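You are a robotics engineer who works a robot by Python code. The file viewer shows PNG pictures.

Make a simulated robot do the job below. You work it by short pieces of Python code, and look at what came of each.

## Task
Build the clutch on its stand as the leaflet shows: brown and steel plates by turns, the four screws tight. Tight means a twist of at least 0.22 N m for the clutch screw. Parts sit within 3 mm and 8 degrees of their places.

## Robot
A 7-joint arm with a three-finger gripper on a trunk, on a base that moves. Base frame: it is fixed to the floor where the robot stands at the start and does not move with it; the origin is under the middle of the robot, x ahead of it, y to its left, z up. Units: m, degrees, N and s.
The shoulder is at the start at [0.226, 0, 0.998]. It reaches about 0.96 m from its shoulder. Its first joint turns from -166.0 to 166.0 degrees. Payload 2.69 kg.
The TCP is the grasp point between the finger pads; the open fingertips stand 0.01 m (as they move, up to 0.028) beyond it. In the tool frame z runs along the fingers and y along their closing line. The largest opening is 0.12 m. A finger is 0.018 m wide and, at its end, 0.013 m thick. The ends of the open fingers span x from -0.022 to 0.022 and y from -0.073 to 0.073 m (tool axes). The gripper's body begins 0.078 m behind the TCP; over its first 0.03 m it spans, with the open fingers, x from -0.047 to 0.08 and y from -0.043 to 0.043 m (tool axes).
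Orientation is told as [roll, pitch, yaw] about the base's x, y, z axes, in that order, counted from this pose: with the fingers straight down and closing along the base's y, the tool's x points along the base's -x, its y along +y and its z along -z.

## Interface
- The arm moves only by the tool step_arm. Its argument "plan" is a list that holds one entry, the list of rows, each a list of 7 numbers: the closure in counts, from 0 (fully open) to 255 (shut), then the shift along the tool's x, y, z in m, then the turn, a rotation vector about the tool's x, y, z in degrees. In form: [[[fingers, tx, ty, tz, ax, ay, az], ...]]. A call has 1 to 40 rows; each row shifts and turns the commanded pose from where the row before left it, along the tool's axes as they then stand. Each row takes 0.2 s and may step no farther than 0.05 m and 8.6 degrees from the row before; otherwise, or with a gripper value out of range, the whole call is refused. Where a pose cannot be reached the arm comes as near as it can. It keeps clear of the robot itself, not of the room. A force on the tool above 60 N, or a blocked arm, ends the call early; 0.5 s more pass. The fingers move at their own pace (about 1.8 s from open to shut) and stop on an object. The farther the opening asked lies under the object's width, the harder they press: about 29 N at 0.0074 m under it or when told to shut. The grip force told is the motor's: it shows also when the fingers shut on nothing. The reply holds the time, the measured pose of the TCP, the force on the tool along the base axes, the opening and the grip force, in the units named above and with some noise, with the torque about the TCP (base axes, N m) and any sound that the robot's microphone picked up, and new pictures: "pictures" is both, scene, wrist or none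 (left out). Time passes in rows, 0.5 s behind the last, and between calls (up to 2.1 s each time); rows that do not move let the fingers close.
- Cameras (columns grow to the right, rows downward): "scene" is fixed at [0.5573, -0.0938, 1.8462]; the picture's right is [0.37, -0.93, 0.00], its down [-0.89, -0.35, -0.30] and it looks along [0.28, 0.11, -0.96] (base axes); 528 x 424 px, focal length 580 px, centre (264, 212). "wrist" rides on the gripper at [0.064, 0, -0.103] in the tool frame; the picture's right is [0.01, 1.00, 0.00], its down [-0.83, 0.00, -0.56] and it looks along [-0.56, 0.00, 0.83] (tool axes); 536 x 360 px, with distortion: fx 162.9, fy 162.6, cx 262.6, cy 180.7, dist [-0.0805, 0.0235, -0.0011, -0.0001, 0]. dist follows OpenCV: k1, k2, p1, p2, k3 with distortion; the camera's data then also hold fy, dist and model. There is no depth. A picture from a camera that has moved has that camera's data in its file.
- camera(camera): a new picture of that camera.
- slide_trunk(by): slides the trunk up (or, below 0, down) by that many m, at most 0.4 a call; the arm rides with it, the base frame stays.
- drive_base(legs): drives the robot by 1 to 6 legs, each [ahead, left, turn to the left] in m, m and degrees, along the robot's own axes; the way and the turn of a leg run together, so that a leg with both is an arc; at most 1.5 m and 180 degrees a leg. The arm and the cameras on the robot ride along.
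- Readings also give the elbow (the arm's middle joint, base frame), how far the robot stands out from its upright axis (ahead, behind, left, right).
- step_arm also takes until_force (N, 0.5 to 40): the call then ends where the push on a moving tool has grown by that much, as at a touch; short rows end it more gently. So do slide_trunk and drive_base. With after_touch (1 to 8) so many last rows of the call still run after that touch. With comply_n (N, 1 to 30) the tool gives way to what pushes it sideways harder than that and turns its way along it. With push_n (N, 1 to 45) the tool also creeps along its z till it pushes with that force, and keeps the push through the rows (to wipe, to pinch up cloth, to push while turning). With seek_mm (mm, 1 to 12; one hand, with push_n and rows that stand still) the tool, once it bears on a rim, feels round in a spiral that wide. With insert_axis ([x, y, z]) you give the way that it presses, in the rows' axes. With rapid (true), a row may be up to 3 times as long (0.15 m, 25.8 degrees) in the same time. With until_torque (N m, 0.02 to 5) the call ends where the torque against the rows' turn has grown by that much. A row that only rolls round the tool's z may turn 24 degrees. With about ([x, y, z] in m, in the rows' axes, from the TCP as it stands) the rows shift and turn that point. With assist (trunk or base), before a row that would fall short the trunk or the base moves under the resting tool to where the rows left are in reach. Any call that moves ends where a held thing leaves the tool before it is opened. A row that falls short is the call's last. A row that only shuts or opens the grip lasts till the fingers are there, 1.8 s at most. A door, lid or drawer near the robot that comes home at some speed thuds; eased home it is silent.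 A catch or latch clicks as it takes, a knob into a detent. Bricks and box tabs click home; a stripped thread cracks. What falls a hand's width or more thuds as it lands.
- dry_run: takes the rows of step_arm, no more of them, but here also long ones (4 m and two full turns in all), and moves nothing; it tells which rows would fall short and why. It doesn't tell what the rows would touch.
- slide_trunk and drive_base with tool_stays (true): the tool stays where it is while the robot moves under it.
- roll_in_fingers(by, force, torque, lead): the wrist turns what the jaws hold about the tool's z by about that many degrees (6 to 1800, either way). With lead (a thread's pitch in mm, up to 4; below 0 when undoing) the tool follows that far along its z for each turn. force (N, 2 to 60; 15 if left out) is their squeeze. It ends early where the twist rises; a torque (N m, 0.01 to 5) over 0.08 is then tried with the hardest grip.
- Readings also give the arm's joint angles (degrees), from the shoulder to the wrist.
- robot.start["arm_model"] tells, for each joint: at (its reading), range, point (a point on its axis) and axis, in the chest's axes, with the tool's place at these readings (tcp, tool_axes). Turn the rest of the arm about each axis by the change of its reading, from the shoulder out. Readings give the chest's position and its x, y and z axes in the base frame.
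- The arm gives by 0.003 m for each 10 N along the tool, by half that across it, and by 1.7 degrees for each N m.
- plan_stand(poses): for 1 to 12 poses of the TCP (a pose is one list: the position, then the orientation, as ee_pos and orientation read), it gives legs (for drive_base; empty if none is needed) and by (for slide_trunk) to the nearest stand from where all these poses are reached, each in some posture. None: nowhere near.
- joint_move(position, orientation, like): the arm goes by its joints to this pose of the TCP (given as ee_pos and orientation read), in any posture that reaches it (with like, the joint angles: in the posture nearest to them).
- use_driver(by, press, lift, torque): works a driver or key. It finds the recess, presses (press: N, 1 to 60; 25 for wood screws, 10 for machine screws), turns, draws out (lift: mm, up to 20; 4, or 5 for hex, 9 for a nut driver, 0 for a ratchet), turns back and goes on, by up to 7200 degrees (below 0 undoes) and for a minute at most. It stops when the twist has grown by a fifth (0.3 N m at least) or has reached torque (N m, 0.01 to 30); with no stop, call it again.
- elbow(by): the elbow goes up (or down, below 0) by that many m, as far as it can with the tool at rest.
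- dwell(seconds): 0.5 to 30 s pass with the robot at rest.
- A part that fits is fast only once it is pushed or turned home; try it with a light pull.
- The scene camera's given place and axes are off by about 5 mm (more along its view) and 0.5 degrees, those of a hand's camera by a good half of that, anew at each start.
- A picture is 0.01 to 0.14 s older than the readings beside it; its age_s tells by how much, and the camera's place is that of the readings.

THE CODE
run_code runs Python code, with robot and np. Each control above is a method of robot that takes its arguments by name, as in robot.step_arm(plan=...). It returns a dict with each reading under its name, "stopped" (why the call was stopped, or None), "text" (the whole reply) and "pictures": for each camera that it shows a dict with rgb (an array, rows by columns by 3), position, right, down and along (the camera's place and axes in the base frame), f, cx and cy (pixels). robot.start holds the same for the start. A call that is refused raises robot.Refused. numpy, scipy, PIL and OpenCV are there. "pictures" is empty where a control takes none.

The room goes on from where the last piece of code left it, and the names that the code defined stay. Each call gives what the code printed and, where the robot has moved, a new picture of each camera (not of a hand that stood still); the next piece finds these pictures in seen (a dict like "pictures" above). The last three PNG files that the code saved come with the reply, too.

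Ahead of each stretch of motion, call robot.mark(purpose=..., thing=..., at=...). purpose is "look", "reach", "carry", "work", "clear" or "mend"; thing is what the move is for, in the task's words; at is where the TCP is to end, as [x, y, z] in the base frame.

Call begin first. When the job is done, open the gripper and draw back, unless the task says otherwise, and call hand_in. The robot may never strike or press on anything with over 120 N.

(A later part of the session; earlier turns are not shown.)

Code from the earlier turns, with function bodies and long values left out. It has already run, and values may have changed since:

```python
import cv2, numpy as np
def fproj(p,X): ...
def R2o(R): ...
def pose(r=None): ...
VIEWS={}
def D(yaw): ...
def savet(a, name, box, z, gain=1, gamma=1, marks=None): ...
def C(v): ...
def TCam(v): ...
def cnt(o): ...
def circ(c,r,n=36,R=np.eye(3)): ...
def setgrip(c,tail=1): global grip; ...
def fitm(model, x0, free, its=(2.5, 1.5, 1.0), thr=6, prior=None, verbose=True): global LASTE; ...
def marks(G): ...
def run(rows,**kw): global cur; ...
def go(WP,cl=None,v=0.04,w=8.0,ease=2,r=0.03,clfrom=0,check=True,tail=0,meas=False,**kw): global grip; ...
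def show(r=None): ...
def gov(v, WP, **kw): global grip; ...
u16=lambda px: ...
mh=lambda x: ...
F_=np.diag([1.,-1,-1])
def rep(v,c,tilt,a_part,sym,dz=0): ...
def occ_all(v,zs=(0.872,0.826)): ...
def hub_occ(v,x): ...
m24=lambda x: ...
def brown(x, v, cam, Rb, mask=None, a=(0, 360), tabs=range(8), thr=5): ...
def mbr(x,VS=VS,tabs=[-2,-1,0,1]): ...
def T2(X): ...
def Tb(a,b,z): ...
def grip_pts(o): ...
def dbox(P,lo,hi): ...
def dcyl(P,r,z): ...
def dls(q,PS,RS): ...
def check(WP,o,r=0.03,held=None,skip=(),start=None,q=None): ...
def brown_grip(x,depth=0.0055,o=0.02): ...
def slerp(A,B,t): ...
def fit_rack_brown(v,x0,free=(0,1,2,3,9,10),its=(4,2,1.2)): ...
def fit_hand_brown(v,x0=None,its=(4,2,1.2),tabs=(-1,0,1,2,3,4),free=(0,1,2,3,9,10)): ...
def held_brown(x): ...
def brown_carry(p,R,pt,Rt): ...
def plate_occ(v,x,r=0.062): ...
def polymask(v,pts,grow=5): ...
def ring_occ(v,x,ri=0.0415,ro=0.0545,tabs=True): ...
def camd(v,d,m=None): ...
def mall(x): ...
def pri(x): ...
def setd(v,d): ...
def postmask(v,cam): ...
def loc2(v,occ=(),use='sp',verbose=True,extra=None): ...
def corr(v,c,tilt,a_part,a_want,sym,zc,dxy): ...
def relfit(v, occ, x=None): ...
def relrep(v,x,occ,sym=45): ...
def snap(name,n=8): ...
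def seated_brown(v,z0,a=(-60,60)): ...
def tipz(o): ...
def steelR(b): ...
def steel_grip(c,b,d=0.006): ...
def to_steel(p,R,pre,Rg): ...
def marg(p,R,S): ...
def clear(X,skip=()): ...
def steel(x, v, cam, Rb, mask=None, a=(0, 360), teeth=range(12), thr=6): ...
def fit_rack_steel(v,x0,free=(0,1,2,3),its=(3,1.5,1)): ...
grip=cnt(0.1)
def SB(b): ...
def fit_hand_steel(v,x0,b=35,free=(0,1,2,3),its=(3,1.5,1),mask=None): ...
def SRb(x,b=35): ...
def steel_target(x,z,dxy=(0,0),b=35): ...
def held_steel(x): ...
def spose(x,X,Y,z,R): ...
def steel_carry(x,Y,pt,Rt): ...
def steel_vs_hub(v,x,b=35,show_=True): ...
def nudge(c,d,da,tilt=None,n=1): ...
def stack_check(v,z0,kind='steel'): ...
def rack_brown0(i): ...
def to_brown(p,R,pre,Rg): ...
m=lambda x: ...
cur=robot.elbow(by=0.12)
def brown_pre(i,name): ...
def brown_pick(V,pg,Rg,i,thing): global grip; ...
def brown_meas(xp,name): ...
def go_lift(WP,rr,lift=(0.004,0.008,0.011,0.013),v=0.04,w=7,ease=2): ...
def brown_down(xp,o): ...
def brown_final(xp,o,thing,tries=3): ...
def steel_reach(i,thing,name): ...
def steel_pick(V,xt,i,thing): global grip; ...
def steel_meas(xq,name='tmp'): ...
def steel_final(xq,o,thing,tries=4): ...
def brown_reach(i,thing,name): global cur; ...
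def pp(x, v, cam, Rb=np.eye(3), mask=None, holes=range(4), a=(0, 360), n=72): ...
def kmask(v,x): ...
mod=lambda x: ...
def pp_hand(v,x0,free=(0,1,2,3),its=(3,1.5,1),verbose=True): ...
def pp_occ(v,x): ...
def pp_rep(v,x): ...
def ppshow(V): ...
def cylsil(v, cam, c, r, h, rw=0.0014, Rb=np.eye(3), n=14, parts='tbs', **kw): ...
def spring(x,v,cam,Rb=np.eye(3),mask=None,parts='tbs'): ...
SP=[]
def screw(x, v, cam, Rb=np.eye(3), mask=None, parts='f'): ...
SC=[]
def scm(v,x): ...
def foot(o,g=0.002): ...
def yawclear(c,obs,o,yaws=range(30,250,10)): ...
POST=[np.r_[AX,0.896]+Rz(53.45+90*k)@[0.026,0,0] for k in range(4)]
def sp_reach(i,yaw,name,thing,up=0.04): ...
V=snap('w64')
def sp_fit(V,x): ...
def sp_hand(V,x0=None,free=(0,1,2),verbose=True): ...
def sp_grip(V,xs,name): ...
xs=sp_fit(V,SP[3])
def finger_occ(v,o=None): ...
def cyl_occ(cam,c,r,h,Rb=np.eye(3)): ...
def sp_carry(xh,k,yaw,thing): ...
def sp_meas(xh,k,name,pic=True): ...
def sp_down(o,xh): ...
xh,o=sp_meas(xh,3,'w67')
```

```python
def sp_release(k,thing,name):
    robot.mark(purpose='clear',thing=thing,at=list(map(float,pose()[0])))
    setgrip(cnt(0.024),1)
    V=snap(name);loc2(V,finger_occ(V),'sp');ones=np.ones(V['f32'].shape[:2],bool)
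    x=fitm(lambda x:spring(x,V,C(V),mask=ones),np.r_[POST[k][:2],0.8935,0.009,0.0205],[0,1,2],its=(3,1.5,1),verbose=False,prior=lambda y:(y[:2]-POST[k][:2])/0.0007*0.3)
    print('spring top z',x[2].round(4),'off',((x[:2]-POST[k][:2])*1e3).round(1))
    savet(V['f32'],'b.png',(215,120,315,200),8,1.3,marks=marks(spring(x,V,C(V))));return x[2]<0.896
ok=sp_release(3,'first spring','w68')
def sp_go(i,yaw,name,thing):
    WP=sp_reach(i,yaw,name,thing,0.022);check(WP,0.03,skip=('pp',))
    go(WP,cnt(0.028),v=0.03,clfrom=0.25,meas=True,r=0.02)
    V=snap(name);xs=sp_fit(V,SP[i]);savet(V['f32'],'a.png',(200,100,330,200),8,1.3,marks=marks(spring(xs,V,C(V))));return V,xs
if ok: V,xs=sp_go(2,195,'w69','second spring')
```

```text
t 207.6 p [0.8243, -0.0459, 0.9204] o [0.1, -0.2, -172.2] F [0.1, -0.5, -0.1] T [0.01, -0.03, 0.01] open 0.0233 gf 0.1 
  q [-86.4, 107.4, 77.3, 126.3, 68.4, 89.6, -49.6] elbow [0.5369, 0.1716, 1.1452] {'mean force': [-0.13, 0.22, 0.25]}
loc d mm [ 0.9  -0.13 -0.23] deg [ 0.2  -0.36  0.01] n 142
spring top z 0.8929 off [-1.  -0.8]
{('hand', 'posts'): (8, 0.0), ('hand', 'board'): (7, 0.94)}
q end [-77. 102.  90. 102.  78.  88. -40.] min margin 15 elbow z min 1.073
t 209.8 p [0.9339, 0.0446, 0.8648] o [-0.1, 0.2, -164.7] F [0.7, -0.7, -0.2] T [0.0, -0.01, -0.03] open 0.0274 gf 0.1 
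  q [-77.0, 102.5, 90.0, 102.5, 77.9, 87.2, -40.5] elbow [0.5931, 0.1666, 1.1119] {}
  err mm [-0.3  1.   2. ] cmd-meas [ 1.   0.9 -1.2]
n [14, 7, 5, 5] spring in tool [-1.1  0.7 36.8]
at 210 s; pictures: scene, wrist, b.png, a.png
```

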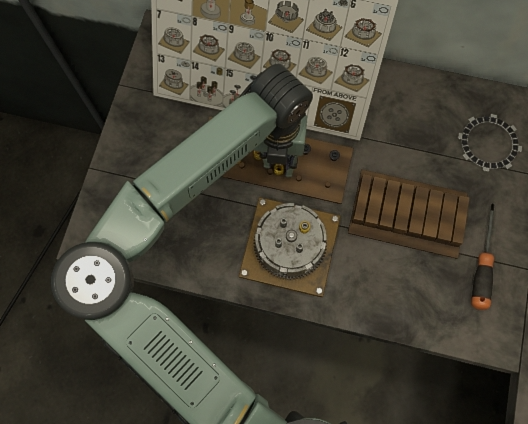

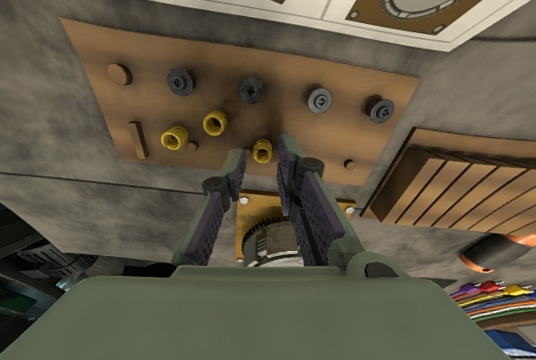

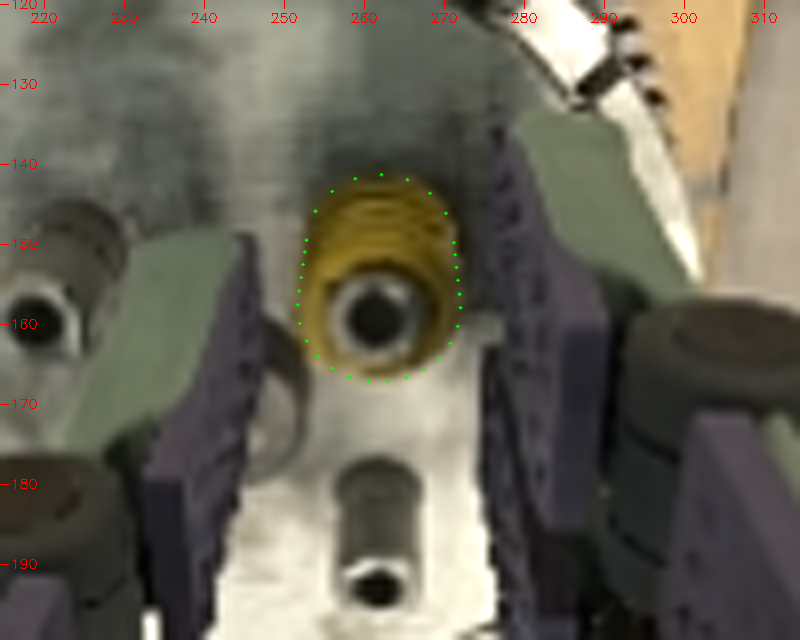

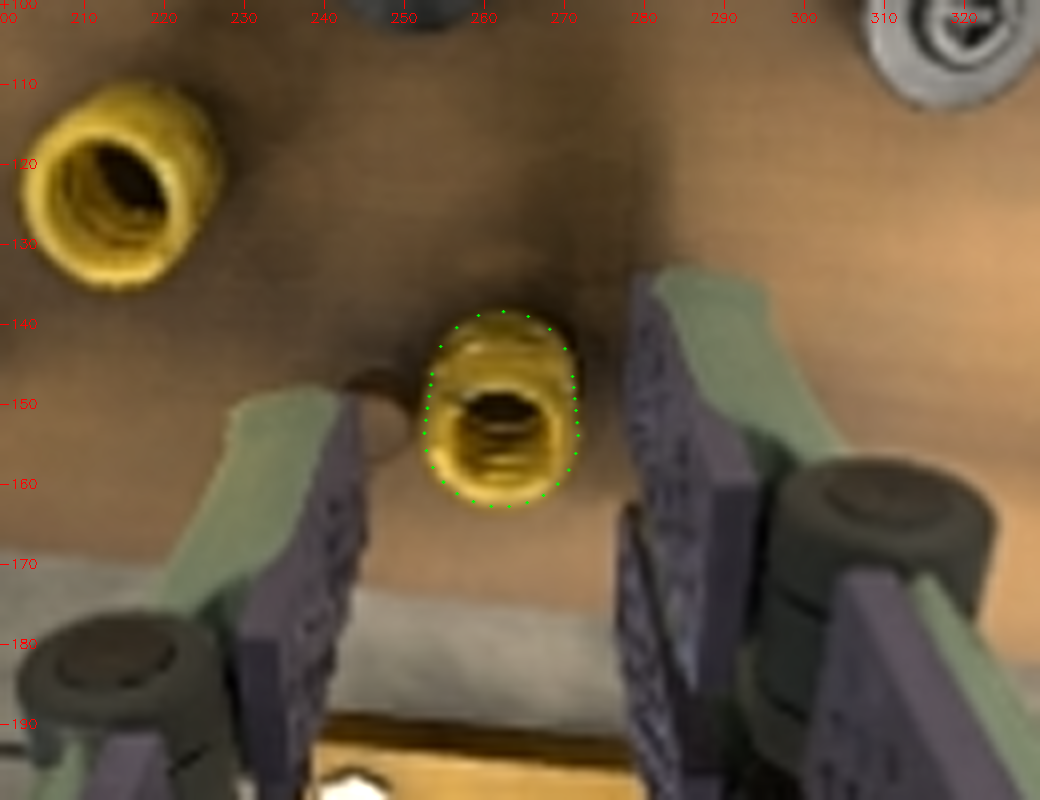

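```python
xh=sp_grip(V,xs,'w70')
assert 0.0155<cur['opening']<0.0185
sp_carry(xh,2,188.4,'second spring');xh,o=sp_meas(xh,2,'w71')
```

```text
t 210.8 p [0.9349, 0.0458, 0.8471] o [0.0, -0.2, -164.7] F [-0.1, 0.0, 0.3] T [-0.01, 0.02, -0.02] open 0.0274 gf 0.0 
  q [-76.8, 101.4, 91.6, 102.5, 79.1, 86.2, -40.4] elbow [0.5943, 0.169, 1.1032] {}
t 212.0 p [0.9348, 0.0458, 0.8471] o [0.0, -0.2, -164.7] F [0.3, -1.3, 0.9] T [0.0, 0.02, 0.01] open 0.0176 gf 14.1 
  q [-76.8, 101.3, 91.6, 102.5, 79.1, 86.2, -40.4] elbow [0.5943, 0.169, 1.1032] {'mean force': [0.07, -0.12, 0.09]}
fit [0.     0.0003 0.018  0.009  0.0205] n [14, 7, 5, 5] med 0.22 sd [0.3307 0.0916 0.6223]
{('hand', 'board'): (3, 0.0), ('held', 'bench'): (15, 0.0), ('held', 'board'): (0, 0.0), ('hand', 'basket'): (23, 0.35), ('held', 'basket'): (20, 0.45), ('hand', 'posts'): (15, 0.95), ('held', 'posts'): (0, 0.95)}
q end [-92. 109.  72. 131.  64.  90. -51.] min margin 15 elbow z min 1.073
t 214.8 p [0.7898, -0.0522, 0.9388] o [-0.1, -0.1, -171.7] F [0.3, 0.2, 0.1] T [-0.01, 0.0, 0.0] open 0.0176 gf 14.4 
  q [-91.5, 108.6, 72.0, 131.6, 64.2, 90.6, -51.4] elbow [0.5043, 0.1668, 1.1548] {}
loc d mm [-2.54 -0.11 -1.11] deg [-0.14 -0.29  0.05] n 139
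in hand [-1.14  0.36 20.71] spring foot vs post [-3.07 -1.7   0.48] axis [ 0.003 -0.001 -1.   ]
at 215 s; pictures: scene, wrist, a.png
```

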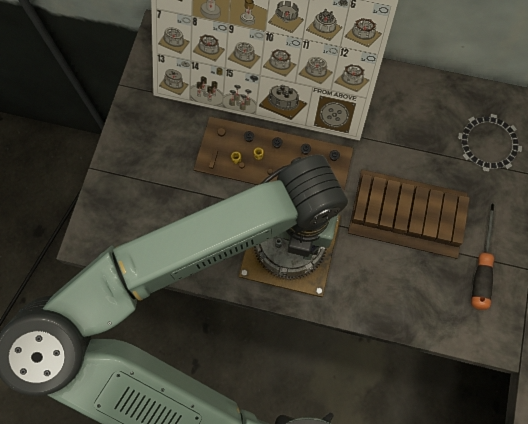

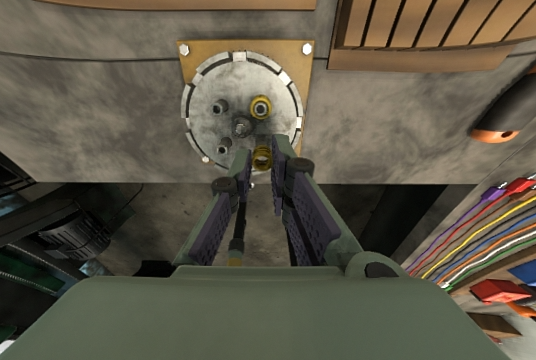

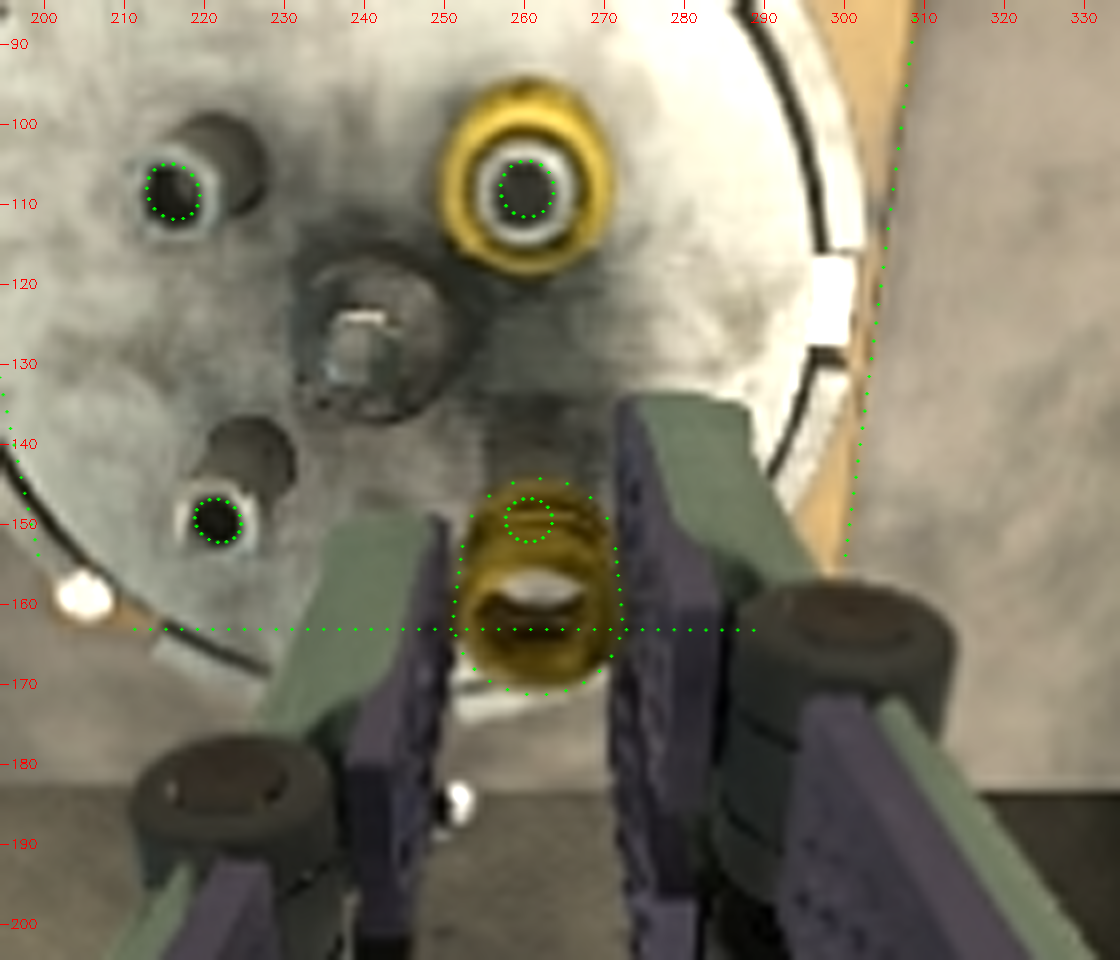

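```python
def sp_hand(V,x0=None,free=(0,1,2),verbose=True):
    cam=TCam(V);x=np.array([0,0.0003,V['ee'][0][2]-0.828,0.009,0.0205]) if x0 is None else np.array(x0)
    ones=np.ones(V['f32'].shape[:2],bool)
    global ZT
    if x0 is None: ZT=x[2]
    return fitm(lambda x:spring(x,V,cam,F_,mask=ones),x,free,its=(3,1.5,1),verbose=verbose,prior=lambda y:np.array([(y[0]-0)/0.001*0.3,(y[2]-ZT)/0.0005*0.3]))
ZT=0.0193
xh,o=sp_meas(xh,2,'w71',False)
nudge(o['c'],[-o['d'][0],-o['d'][1],0.3],0,n=1)
xh,o=sp_meas(xh,2,'w72')
```

```text
loc d mm [-2.55 -0.12 -1.1 ] deg [-0.14 -0.28  0.05] n 139
in hand [-1.09  0.34 20.7 ] spring foot vs post [-3.02 -1.68  0.5 ] axis [ 0.003  -0.0009 -1.    ]
t 215.2 p [0.7916, -0.0512, 0.9397] o [0.0, -0.2, -171.7] F [0.5, -0.6, -0.4] T [0.0, 0.0, -0.01] open 0.0176 gf 14.4 
  q [-91.4, 108.6, 72.1, 131.0, 64.2, 90.8, -51.0] elbow [0.5056, 0.1702, 1.1528] {}
loc d mm [-0.94 -0.22 -0.7 ] deg [ 0.27 -0.01  0.01] n 146
in hand [-1.12  0.4  20.65] spring foot vs post [ 0.1  -0.63  1.86] axis [-0.0033  0.0041 -1.    ]
at 215 s; pictures: scene, wrist, a.png
```

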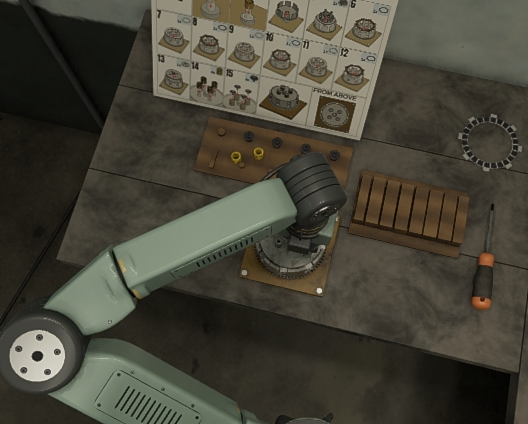

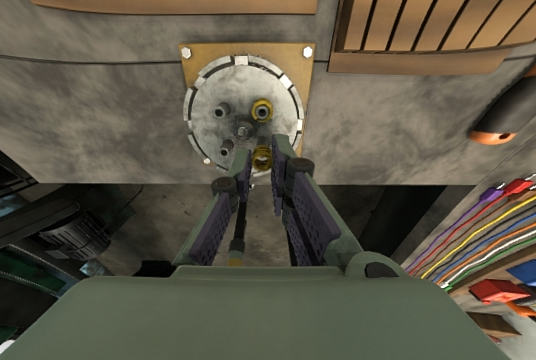

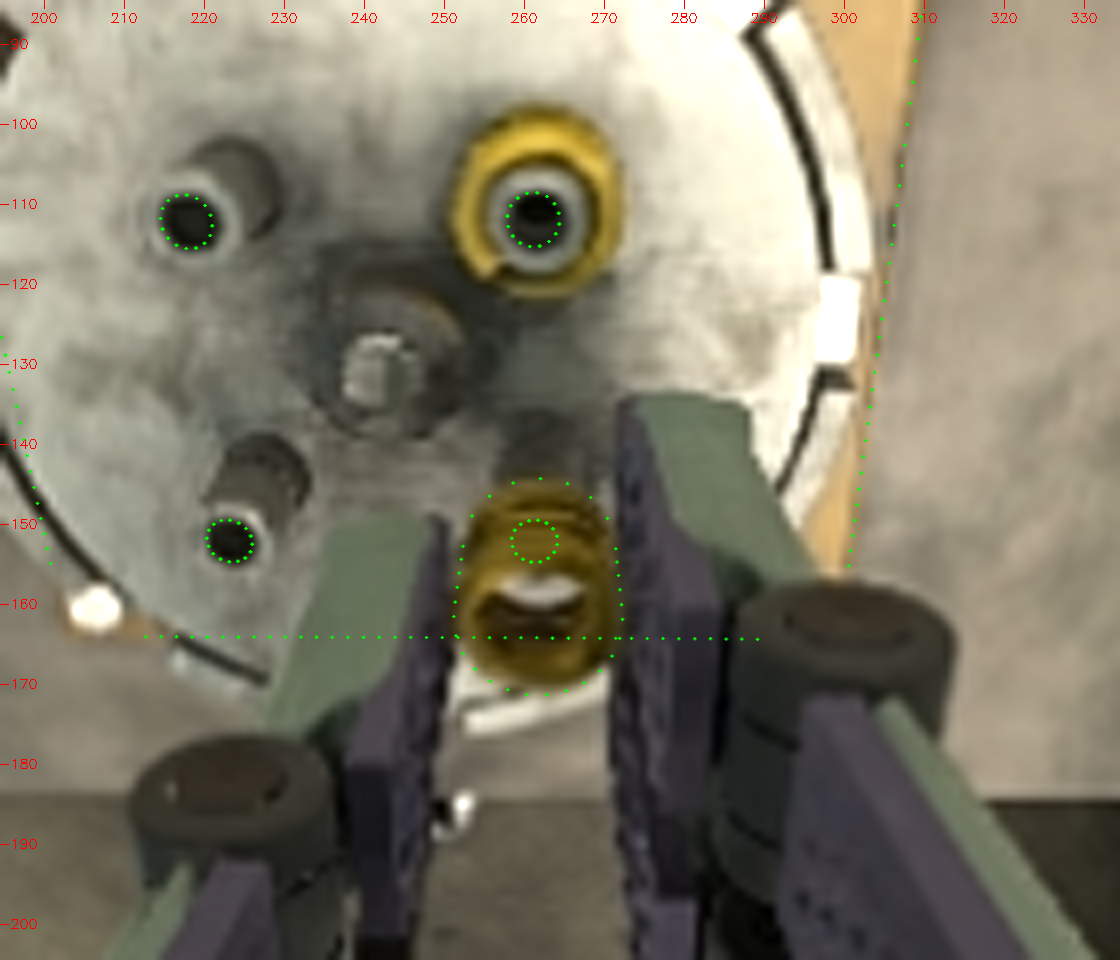

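```python
ok=sp_down(o,xh);xh,o=sp_meas(xh,2,'w73')
if ok and o['d'][2]<-15: ok=sp_release(2,'second spring','w74')
ys=range(90,235,5)
print(0,yawclear(SP[0],SC+[SP[1]],0.028,ys));print(1,yawclear(SP[1],SC+[SP[0]],0.028,ys));print('1 alone',yawclear(SP[1],SC,0.028,ys));print('0 alone',yawclear(SP[0],SC,0.028,ys))
```

```text
t 217.1 p [0.7909, -0.049, 0.921] o [0.0, 0.1, -171.7] F [-1.3, -1.7, 0.1] T [-0.07, 0.05, 0.0] open 0.0176 gf 13.8 
  q [-91.6, 107.5, 74.5, 132.5, 67.0, 89.0, -51.3] elbow [0.5051, 0.1753, 1.1475] {}
loc d mm [-1.04 -1.9  -0.9 ] deg [ 0.6  -0.54 -0.04] n 118
in hand [-1.46  0.46 21.36] spring foot vs post [ -0.41   0.06 -17.78] axis [ 0.0112  0.0108 -0.9999]
t 217.6 p [0.791, -0.0487, 0.921] o [0.0, 0.0, -171.7] F [0.0, 0.5, -0.9] T [0.03, -0.02, 0.05] open 0.0235 gf 0.1 
  q [-91.6, 107.5, 74.5, 132.4, 66.9, 89.0, -51.3] elbow [0.5046, 0.171, 1.1455] {'mean force': [-0.37, -0.42, 0.23]}
loc d mm [-0.07 -1.16 -0.79] deg [ 0.2  -0.12  0.01] n 138
spring top z 0.8938 off [-0.5 -0.9]
0 {90: 11, 95: 10, 100: 10, 105: 10, 110: 11, 115: 12, 120: 14, 125: 16, 130: 14, 135: 13, 140: 11, 145: 10, 150: 8, 155: 6, 160: 4, 165: 2, 170: 0, 175: -2, 180: -1, 185: 0, 190: 2, 195: 3, 200: 4, 205: 5, 210: 6, 215: 6, 220: 4, 225: 3, 230: 4}
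1 {90: 5, 95: 7, 100: 7, 105: 4, 110: 2, 115: 0, 120: -1, 125: -1, 130: 0, 135: 0, 140: 0, 145: 0, 150: 0, 155: -1, 160: -1, 165: 0, 170: 2, 175: 4, 180: 2, 185: -1, 190: -3, 195: -4, 200: -4, 205: -2, 210: 0, 215: 1, 220: 2, 225: 2, 230: 3}
1 alone {90: 7, 95: 9, 100: 7, 105: 4, 110: 2, 115: 0, 120: -1, 125: -1, 130: 0, 135: 0, 140: 0, 145: 0, 150: 0, 155: -1, 160: -1, 165: 0, 170: 2, 175: 4, 180: 2, 185: -1, 190: -3, 195: -4, 200: -4, 205: -2, 210: 0, 215: 1, 220: 2, 225: 2, 230: 3}
0 alone {90: 11, 95: 10, 100: 10, 105: 10, 110: 11, 115: 12, 120: 14, 125: 16, 130: 18, 135: 20, 140: 23, 145: 25, 150: 27, 155: 28, 160: 27, 165: 25, 170: 23, 175: 21, 180: 19, 185: 17, 190: 16, 195: 14, 200: 13, 205: 10, 210: 8, 215: 6, 220: 4, 225: 3, 230: 4}
at 218 s; pictures: scene, wrist, a.png, b.png
```

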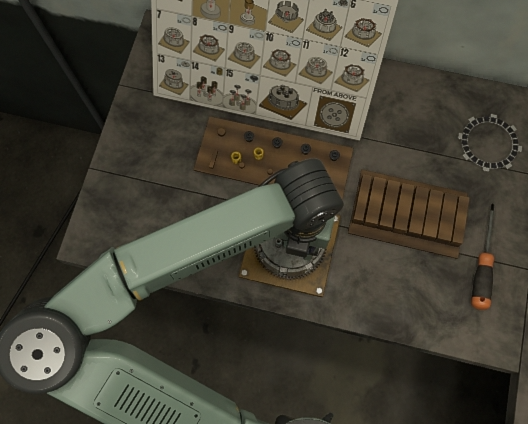

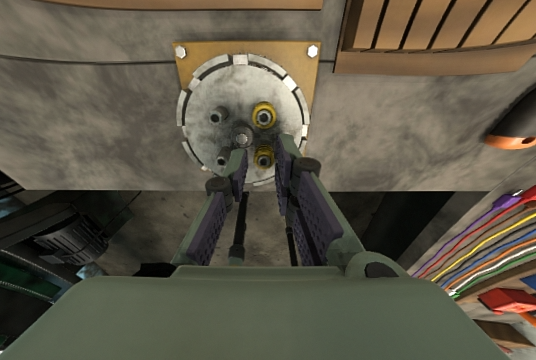

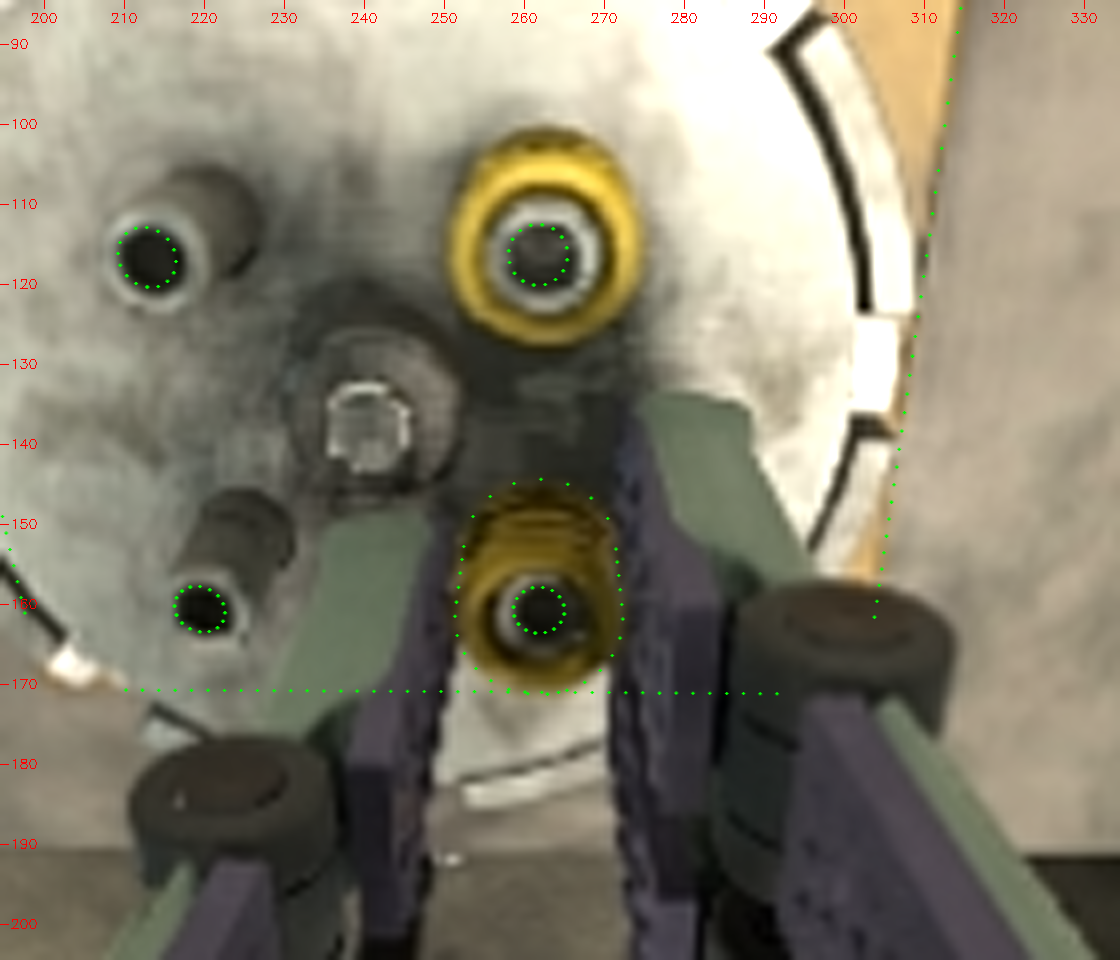

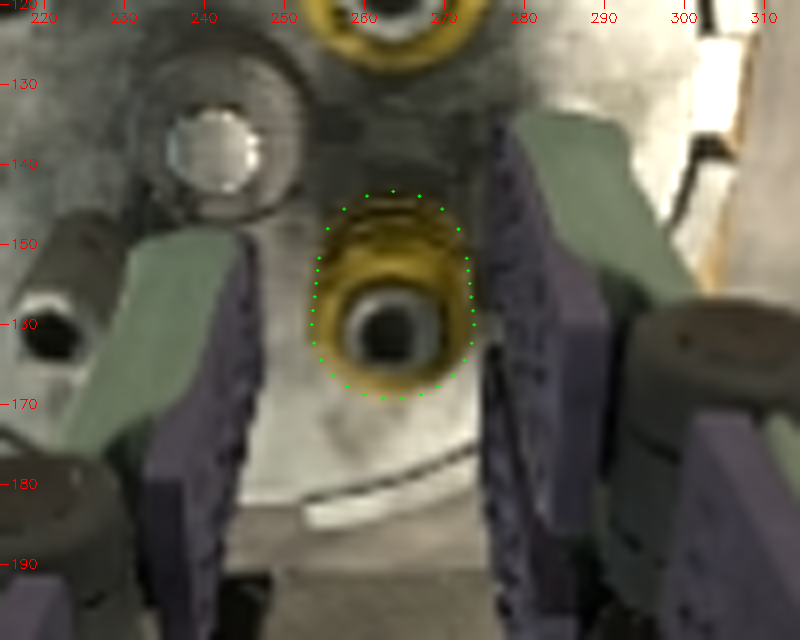

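```python
V,xs=sp_go(0,125,'w75','third spring')
```

```text
{('hand', 'posts'): (9, 0.0), ('hand', 'board'): (7, 0.96)}
q end [-81.  94.  84.  94.  85.  96.  41.] min margin 16 elbow z min 1.027
t 220.4 p [0.9251, 0.1265, 0.8632] o [0.1, 0.2, 125.3] F [-0.1, -0.5, 0.1] T [0.01, 0.03, -0.01] open 0.0275 gf 0.2 
  q [-81.4, 94.3, 84.1, 95.1, 84.9, 95.4, 40.5] elbow [0.5694, 0.1805, 1.0595] {}
  err mm [ 0.2 -0.7  0.4] cmd-meas [ 0.2  0.1 -0.7]
n [13, 6, 5, 5] spring in tool [-1.  -1.4 35.2]
at 220 s; pictures: scene, wrist, a.png
```

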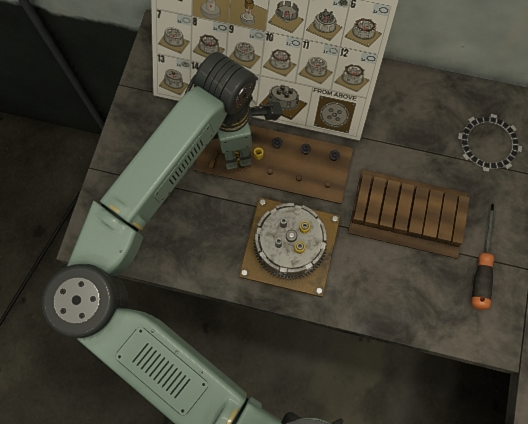

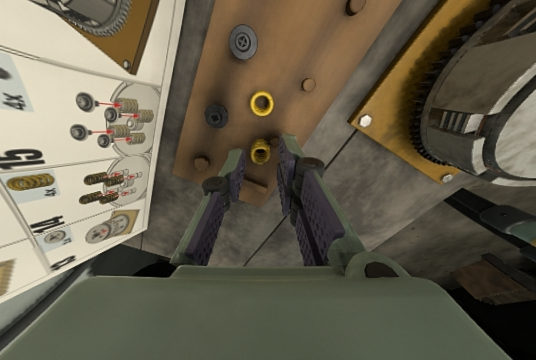

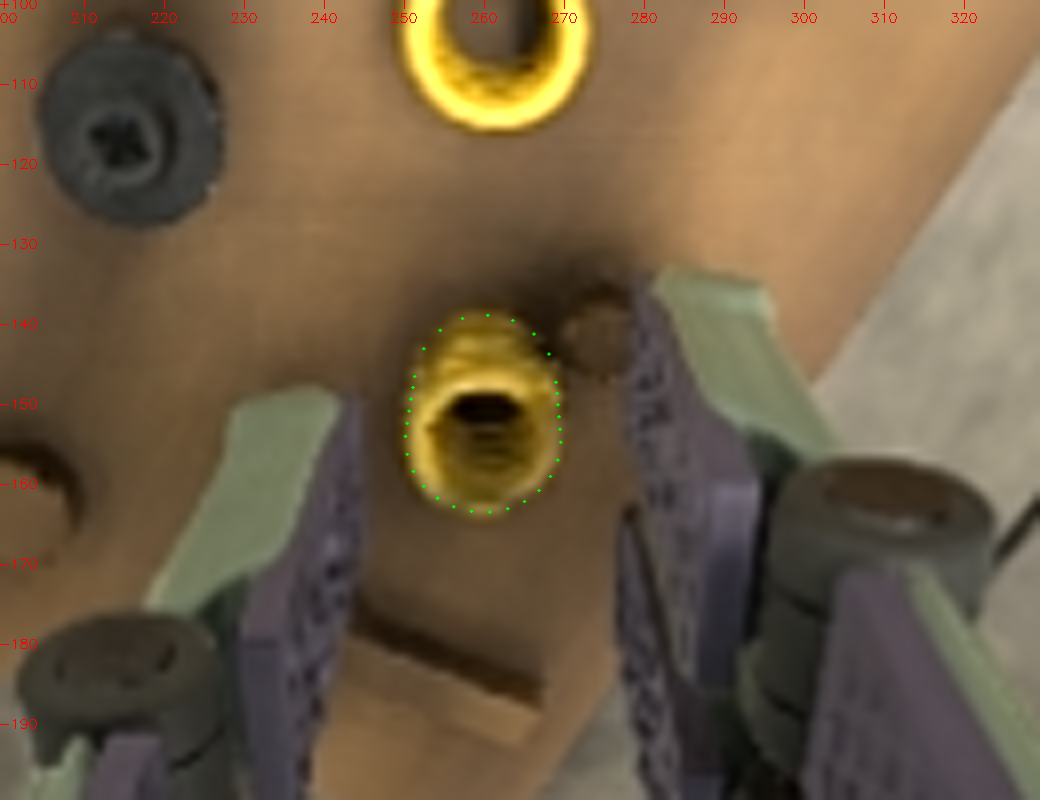

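```python
def sp_carry(xh,k,yaw,thing):
    Rt=D(yaw);pt=POST[k]+[0,0,0.006]-Rt@(xh[:3]+[0,0,0.0205]);p,R=pose()
    d=pt-p;d[2]=0;u_=d/np.linalg.norm(d);L=np.linalg.norm(d)
    WP=[(p+[0,0,0.05],R),(np.r_[(p+u_*max(0.03,L-0.10))[:2],pt[2]+0.012],slerp(R,Rt,0.6)),(pt+[0,0,0.012],Rt),(pt,Rt)]
    held=np.vstack([circ([0,0,z],0.009,8) for z in(0.022,0.0425)])
    check(WP,0.018,held=held,skip=('pp',))
    robot.mark(purpose='carry',thing=thing,at=[float(pt[0]),float(pt[1]),0.922])
    go_lift(WP,0.03,lift=(0.006,0.012),v=0.03)
xh=sp_grip(V,xs,'w76')
assert 0.0155<cur['opening']<0.0185
sp_carry(xh,1,98.4,'third spring');xh,o=sp_meas(xh,1,'w77')
```

```text
t 221.5 p [0.9255, 0.127, 0.8473] o [0.0, -0.1, 125.0] F [0.6, -1.0, -0.1] T [-0.01, -0.02, 0.02] open 0.0275 gf 0.0 
  q [-81.2, 93.3, 85.4, 95.3, 86.3, 94.3, 40.7] elbow [0.5717, 0.1836, 1.0525] {}
t 222.5 p [0.9254, 0.127, 0.8472] o [0.0, -0.1, 125.0] F [0.3, -0.4, 0.3] T [0.0, 0.05, 0.01] open 0.0175 gf 13.8 
  q [-81.3, 93.3, 85.4, 95.3, 86.3, 94.3, 40.7] elbow [0.5717, 0.1836, 1.0525] {'mean force': [0.19, 0.2, -0.2]}
fit [-0.0002  0.0003  0.0191  0.009   0.0205] n [14, 7, 5, 5] med 0.17 sd [0.2682 0.0876 0.4405]
{('hand', 'board'): (3, 0.0), ('held', 'bench'): (15, 0.0), ('held', 'board'): (0, 0.0), ('hand', 'posts'): (18, 0.96), ('held', 'posts'): (3, 0.96), ('held', 'basket'): (27, 0.96)}
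q end [-93.  98.  68. 129.  70. 101.  42.] min margin 13 elbow z min 1.027
t 225.6 p [0.7842, -0.0139, 0.9404] o [0.2, 0.0, 98.7] F [0.2, 0.8, -0.8] T [0.01, 0.03, -0.01] open 0.0175 gf 14.1 
  q [-93.7, 100.9, 69.3, 129.4, 68.2, 98.7, 42.0] elbow [0.4895, 0.1871, 1.1112] {}
loc d mm [-0.04  0.36  0.01] deg [-0.34  0.   -0.15] n 141
in hand [-0.29  0.09 19.92] spring foot vs post [-0.07  1.28  3.99] axis [-0.0035 -0.0065 -1.    ]
at 226 s; pictures: scene, wrist, a.png
```

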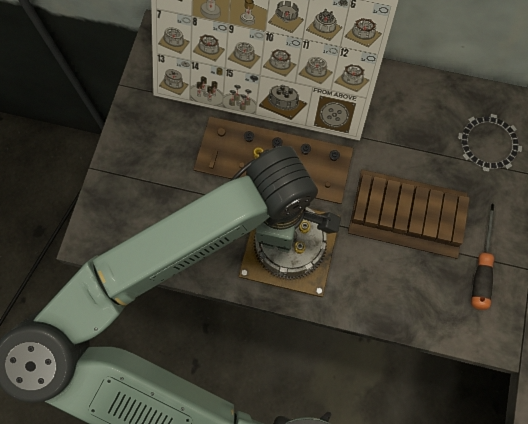

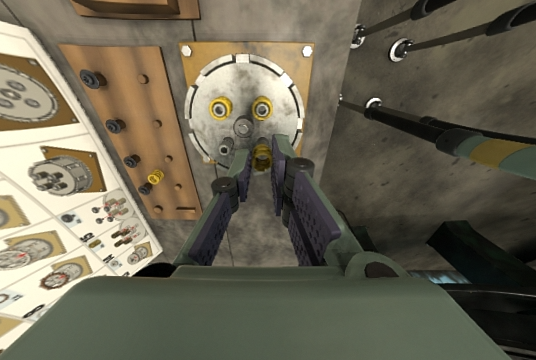

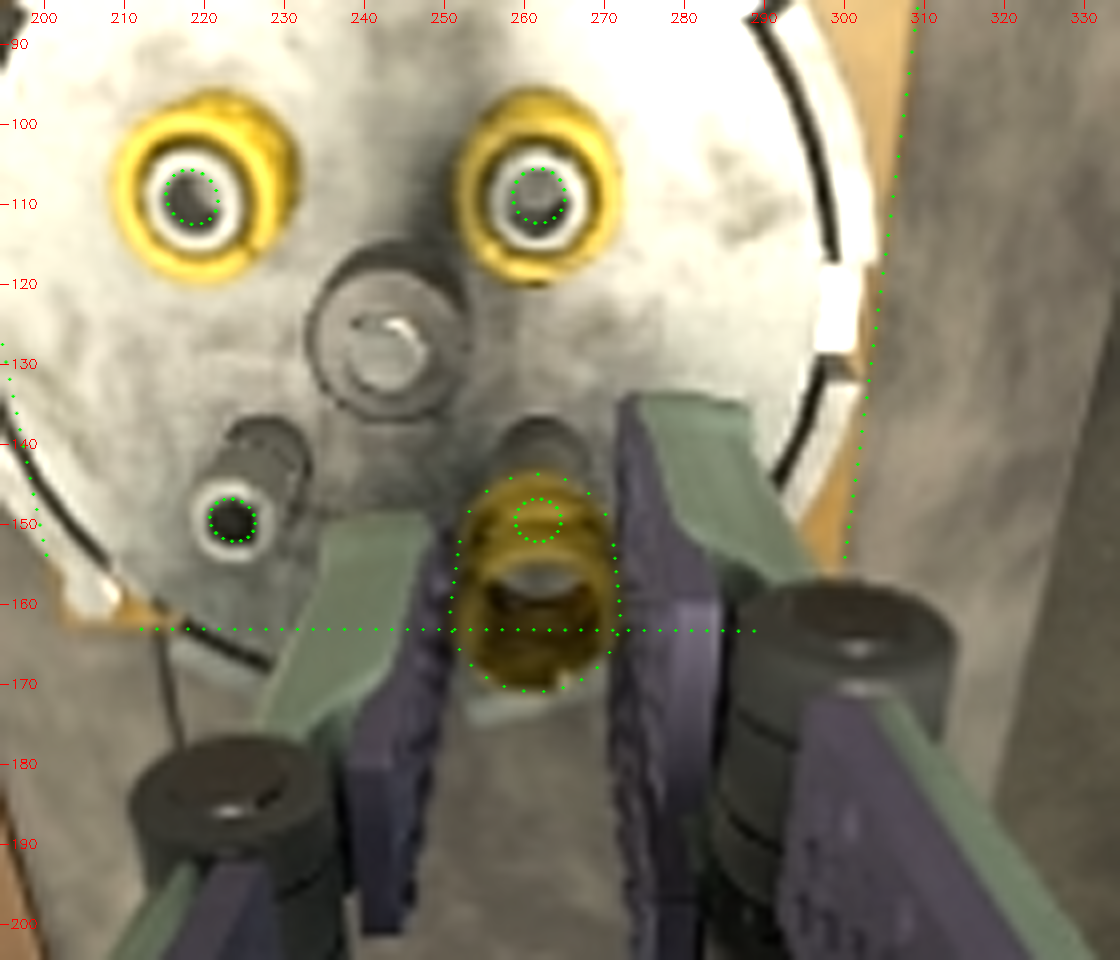

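```python
def sp_down(o,xh,ztip=0.8927):
    dz=ztip-(o['c'][2]+(xh[2]+0.0205-0.0276))
    p,R=pose();d=o['d']/1e3
    rows=[[float(grip)]+(R.T@[-d[0],-d[1],-0.001]).tolist()+[0,0,0],[float(grip)]+(R.T@[0,0,-0.002]).tolist()+[0,0,0]]
    n=5;rows+=[[float(grip)]+(R.T@[0,0,(dz+0.003)/n]).tolist()+[0,0,0]]*n
    run(rows,until_force=4,comply_n=2);show();return not cur['stopped']
ok=sp_down(o,xh);xh,o=sp_meas(xh,1,'w78',False)
if ok and o['d'][2]<-14:
    ok=sp_release(1,'third spring','w79')
    if ok: V,xs=sp_go(1,96,'w80','fourth spring')
```

```text
t 227.3 p [0.7841, -0.0143, 0.9209] o [0.2, -0.1, 98.7] F [0.7, 0.5, -0.2] T [0.02, 0.03, 0.0] open 0.0175 gf 13.9 
  q [-93.9, 99.5, 71.9, 130.9, 70.8, 97.3, 41.6] elbow [0.4892, 0.1853, 1.1028] {}
loc d mm [-0.18  0.21 -0.8 ] deg [-0.5   0.01 -0.04] n 121
in hand [-0.37  0.12 19.56] spring foot vs post [ -0.38   0.76 -15.96] axis [-0.0039 -0.0075 -1.    ]
t 227.9 p [0.784, -0.0143, 0.9211] o [-0.4, -0.1, 98.7] F [0.5, 0.4, 0.6] T [0.02, 0.0, 0.0] open 0.0236 gf 0.0 
  q [-94.1, 99.5, 71.7, 131.3, 71.1, 97.0, 41.5] elbow [0.4895, 0.1875, 1.1008] {'mean force': [-0.02, 0.23, -0.04]}
loc d mm [-0.44 -0.06 -0.79] deg [-0.28 -0.01  0.02] n 139
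spring top z 0.8951 off [-0.4  1. ]
{('hand', 'posts'): (9, 0.0), ('hand', 'board'): (7, 0.95)}
q end [-77.  95.  85.  94.  84.  95.  66.] min margin 15 elbow z min 1.034
t 230.6 p [0.9484, 0.0895, 0.8614] o [0.4, -0.1, 95.7] F [-0.3, -0.3, 0.7] T [0.0, -0.04, 0.02] open 0.0277 gf 0.0 
  q [-76.4, 97.8, 87.7, 94.6, 81.9, 92.1, 65.9] elbow [0.5968, 0.1724, 1.0805] {}
  err mm [-0.9 -1.6 -1.4] cmd-meas [ 0.2  1.  -0.5]
n [14, 7, 5, 5] spring in tool [-1.6 -1.1 33.4]
at 231 s; pictures: scene, wrist, b.png, a.png
```

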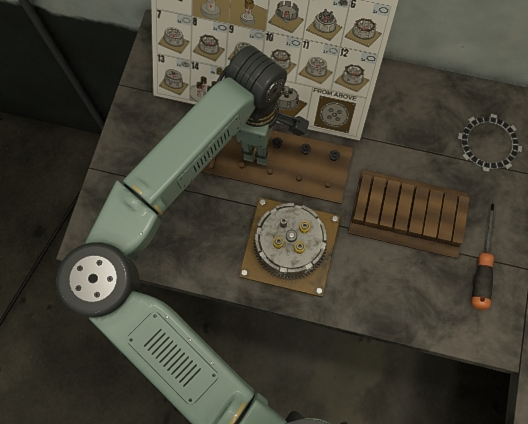

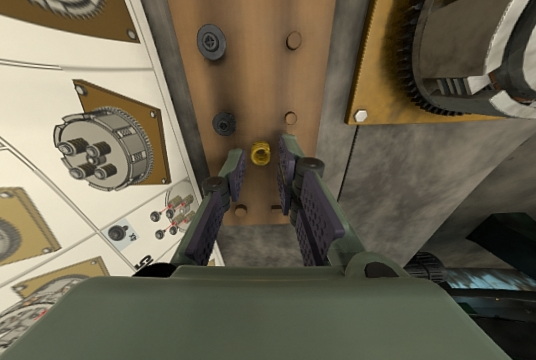

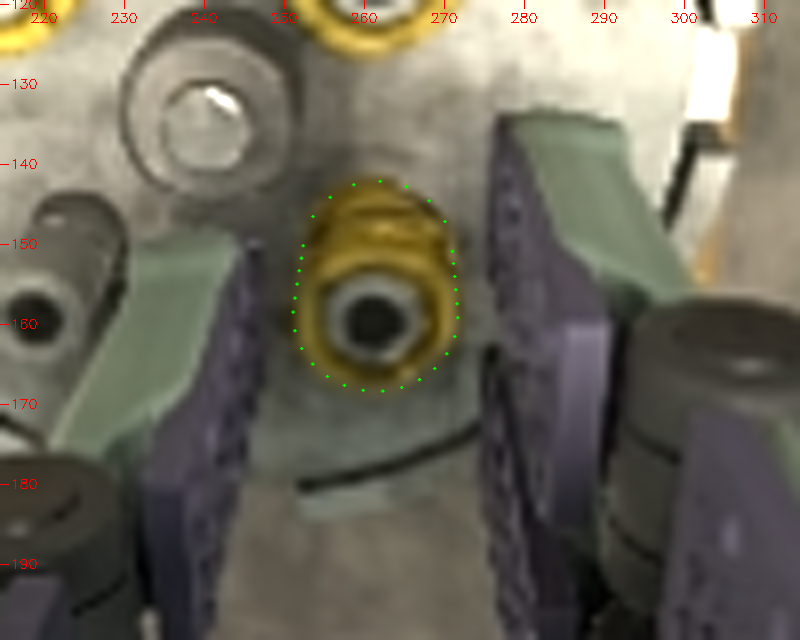

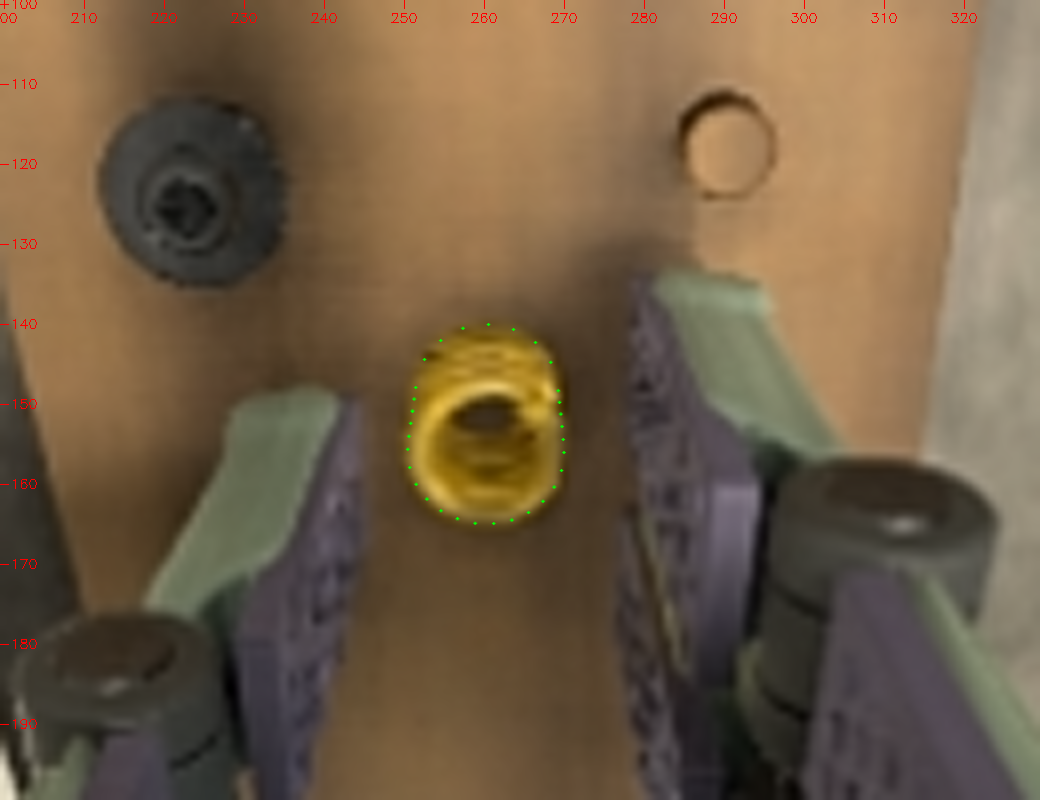

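```python
xh=sp_grip(V,xs,'w81')
assert 0.0155<cur['opening']<0.0185
sp_carry(xh,0,98.4,'fourth spring');xh,o=sp_meas(xh,0,'w82')
```

```text
t 231.7 p [0.9501, 0.0922, 0.8482] o [-0.3, 0.3, 95.9] F [-0.4, -0.4, -0.6] T [-0.01, 0.01, 0.03] open 0.0277 gf 0.1 
  q [-76.7, 96.8, 88.4, 94.6, 82.9, 90.8, 66.2] elbow [0.5955, 0.1689, 1.0737] {}
t 232.7 p [0.9501, 0.0922, 0.8481] o [-0.3, 0.3, 95.9] F [-0.2, 0.8, 0.8] T [-0.03, 0.02, -0.02] open 0.0173 gf 13.7 
  q [-76.7, 96.8, 88.4, 94.6, 82.9, 90.7, 66.2] elbow [0.5955, 0.1689, 1.0737] {'mean force': [-0.02, 0.01, 0.11]}
fit [-0.0006  0.0004  0.0228  0.009   0.0205] n [14, 7, 5, 5] med 0.16 sd [0.4434 0.0829 0.8764]
{('hand', 'board'): (4, 0.0), ('held', 'bench'): (16, 0.0), ('held', 'board'): (0, 0.0), ('held', 'posts'): (7, 0.95), ('hand', 'posts'): (22, 0.95)}
q end [-90. 105.  73. 123.  68.  95.  46.] min margin 17 elbow z min 1.046
t 235.5 p [0.8214, -0.0097, 0.9455] o [0.4, -0.1, 98.2] F [0.3, 0.3, -0.8] T [-0.01, -0.02, 0.01] open 0.0173 gf 14.3 
  q [-89.6, 105.2, 73.4, 122.8, 68.1, 95.6, 45.3] elbow [0.519, 0.1755, 1.1361] {}
loc d mm [ 0.2  -0.2  -0.11] deg [ 0.34 -0.08  0.04] n 116
in hand [-1.04  0.49 24.02] spring foot vs post [0.38 0.76 4.88] axis [-0.0058  0.0067 -1.    ]
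at 236 s; pictures: scene, wrist, a.png
```

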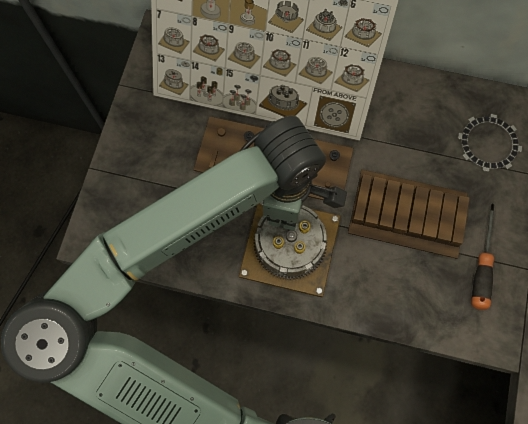

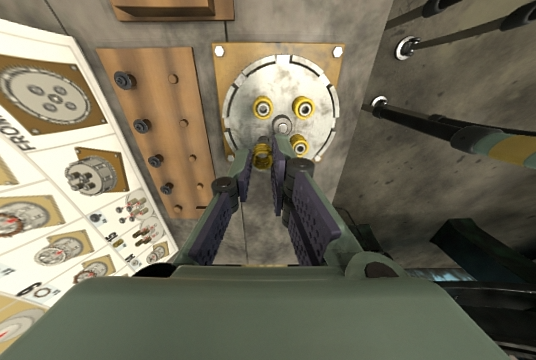

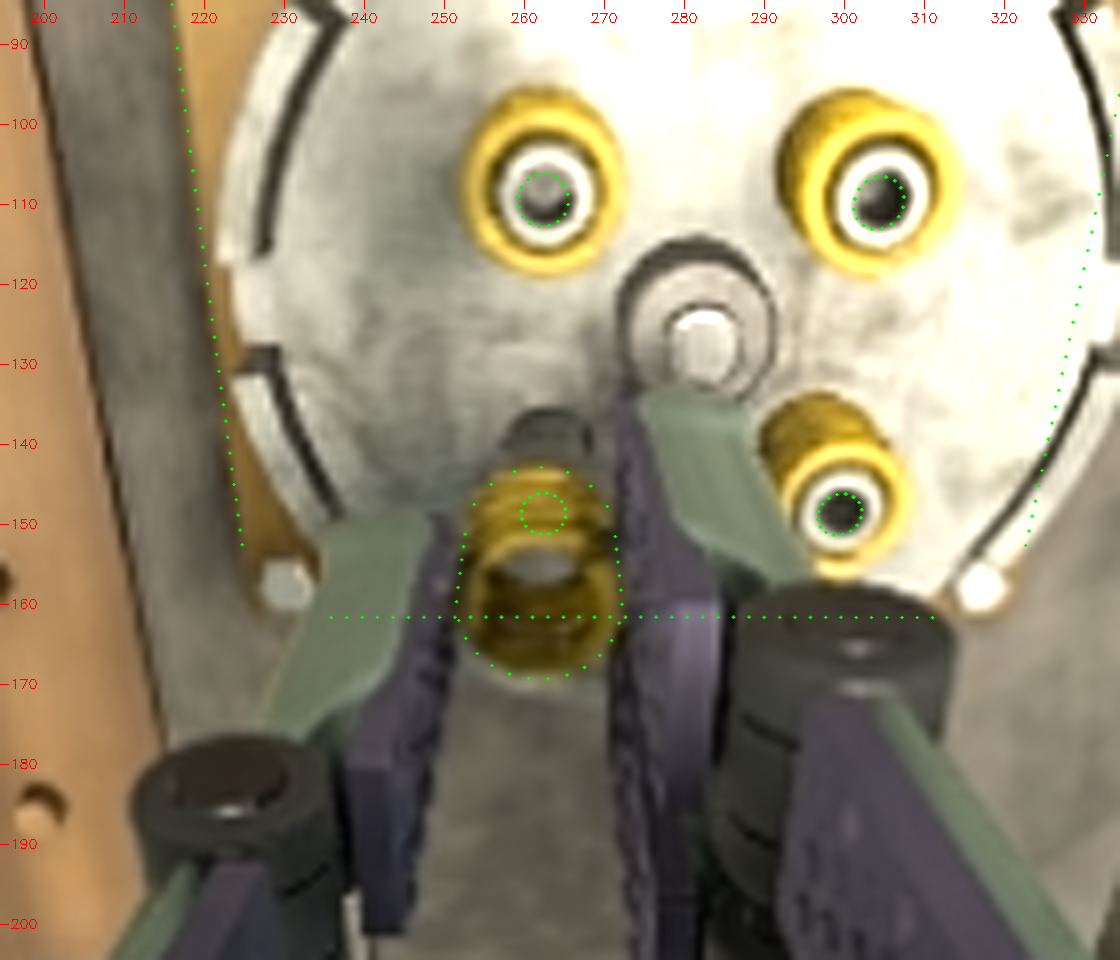

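```python
o['d'][1]=0.1
ok=sp_down(o,xh,0.8945);xh,o=sp_meas(xh,0,'w83',False)
if ok and o['d'][2]<-12: ok=sp_release(0,'fourth spring','w84')
print(ok)
```

```text
t 237.3 p [0.8221, -0.0094, 0.9216] o [0.3, -0.2, 98.2] F [0.1, 0.0, -0.3] T [0.04, 0.05, 0.04] open 0.0173 gf 13.6 
  q [-89.7, 103.6, 76.0, 124.5, 70.8, 93.8, 44.7] elbow [0.5157, 0.18, 1.1211] {}
loc d mm [ 0.1  -0.04 -0.04] deg [-0.09  0.3  -0.05] n 103
in hand [-1.21  0.44 24.05] spring foot vs post [  0.77   1.14 -18.98] axis [-0.0109  0.0012 -0.9999]
t 237.8 p [0.822, -0.0094, 0.9217] o [0.3, -0.2, 98.2] F [-0.8, -0.1, -0.3] T [0.01, -0.02, 0.02] open 0.0237 gf 0.1 
  q [-89.7, 103.6, 76.0, 124.6, 70.8, 93.8, 44.7] elbow [0.5157, 0.18, 1.1211] {'mean force': [0.16, 0.17, -0.01]}
loc d mm [-0.65  0.5  -0.6 ] deg [-0.41 -0.01  0.03] n 135
spring top z 0.8946 off [0.2 0.8]
True
at 238 s; pictures: scene, wrist, b.png
```

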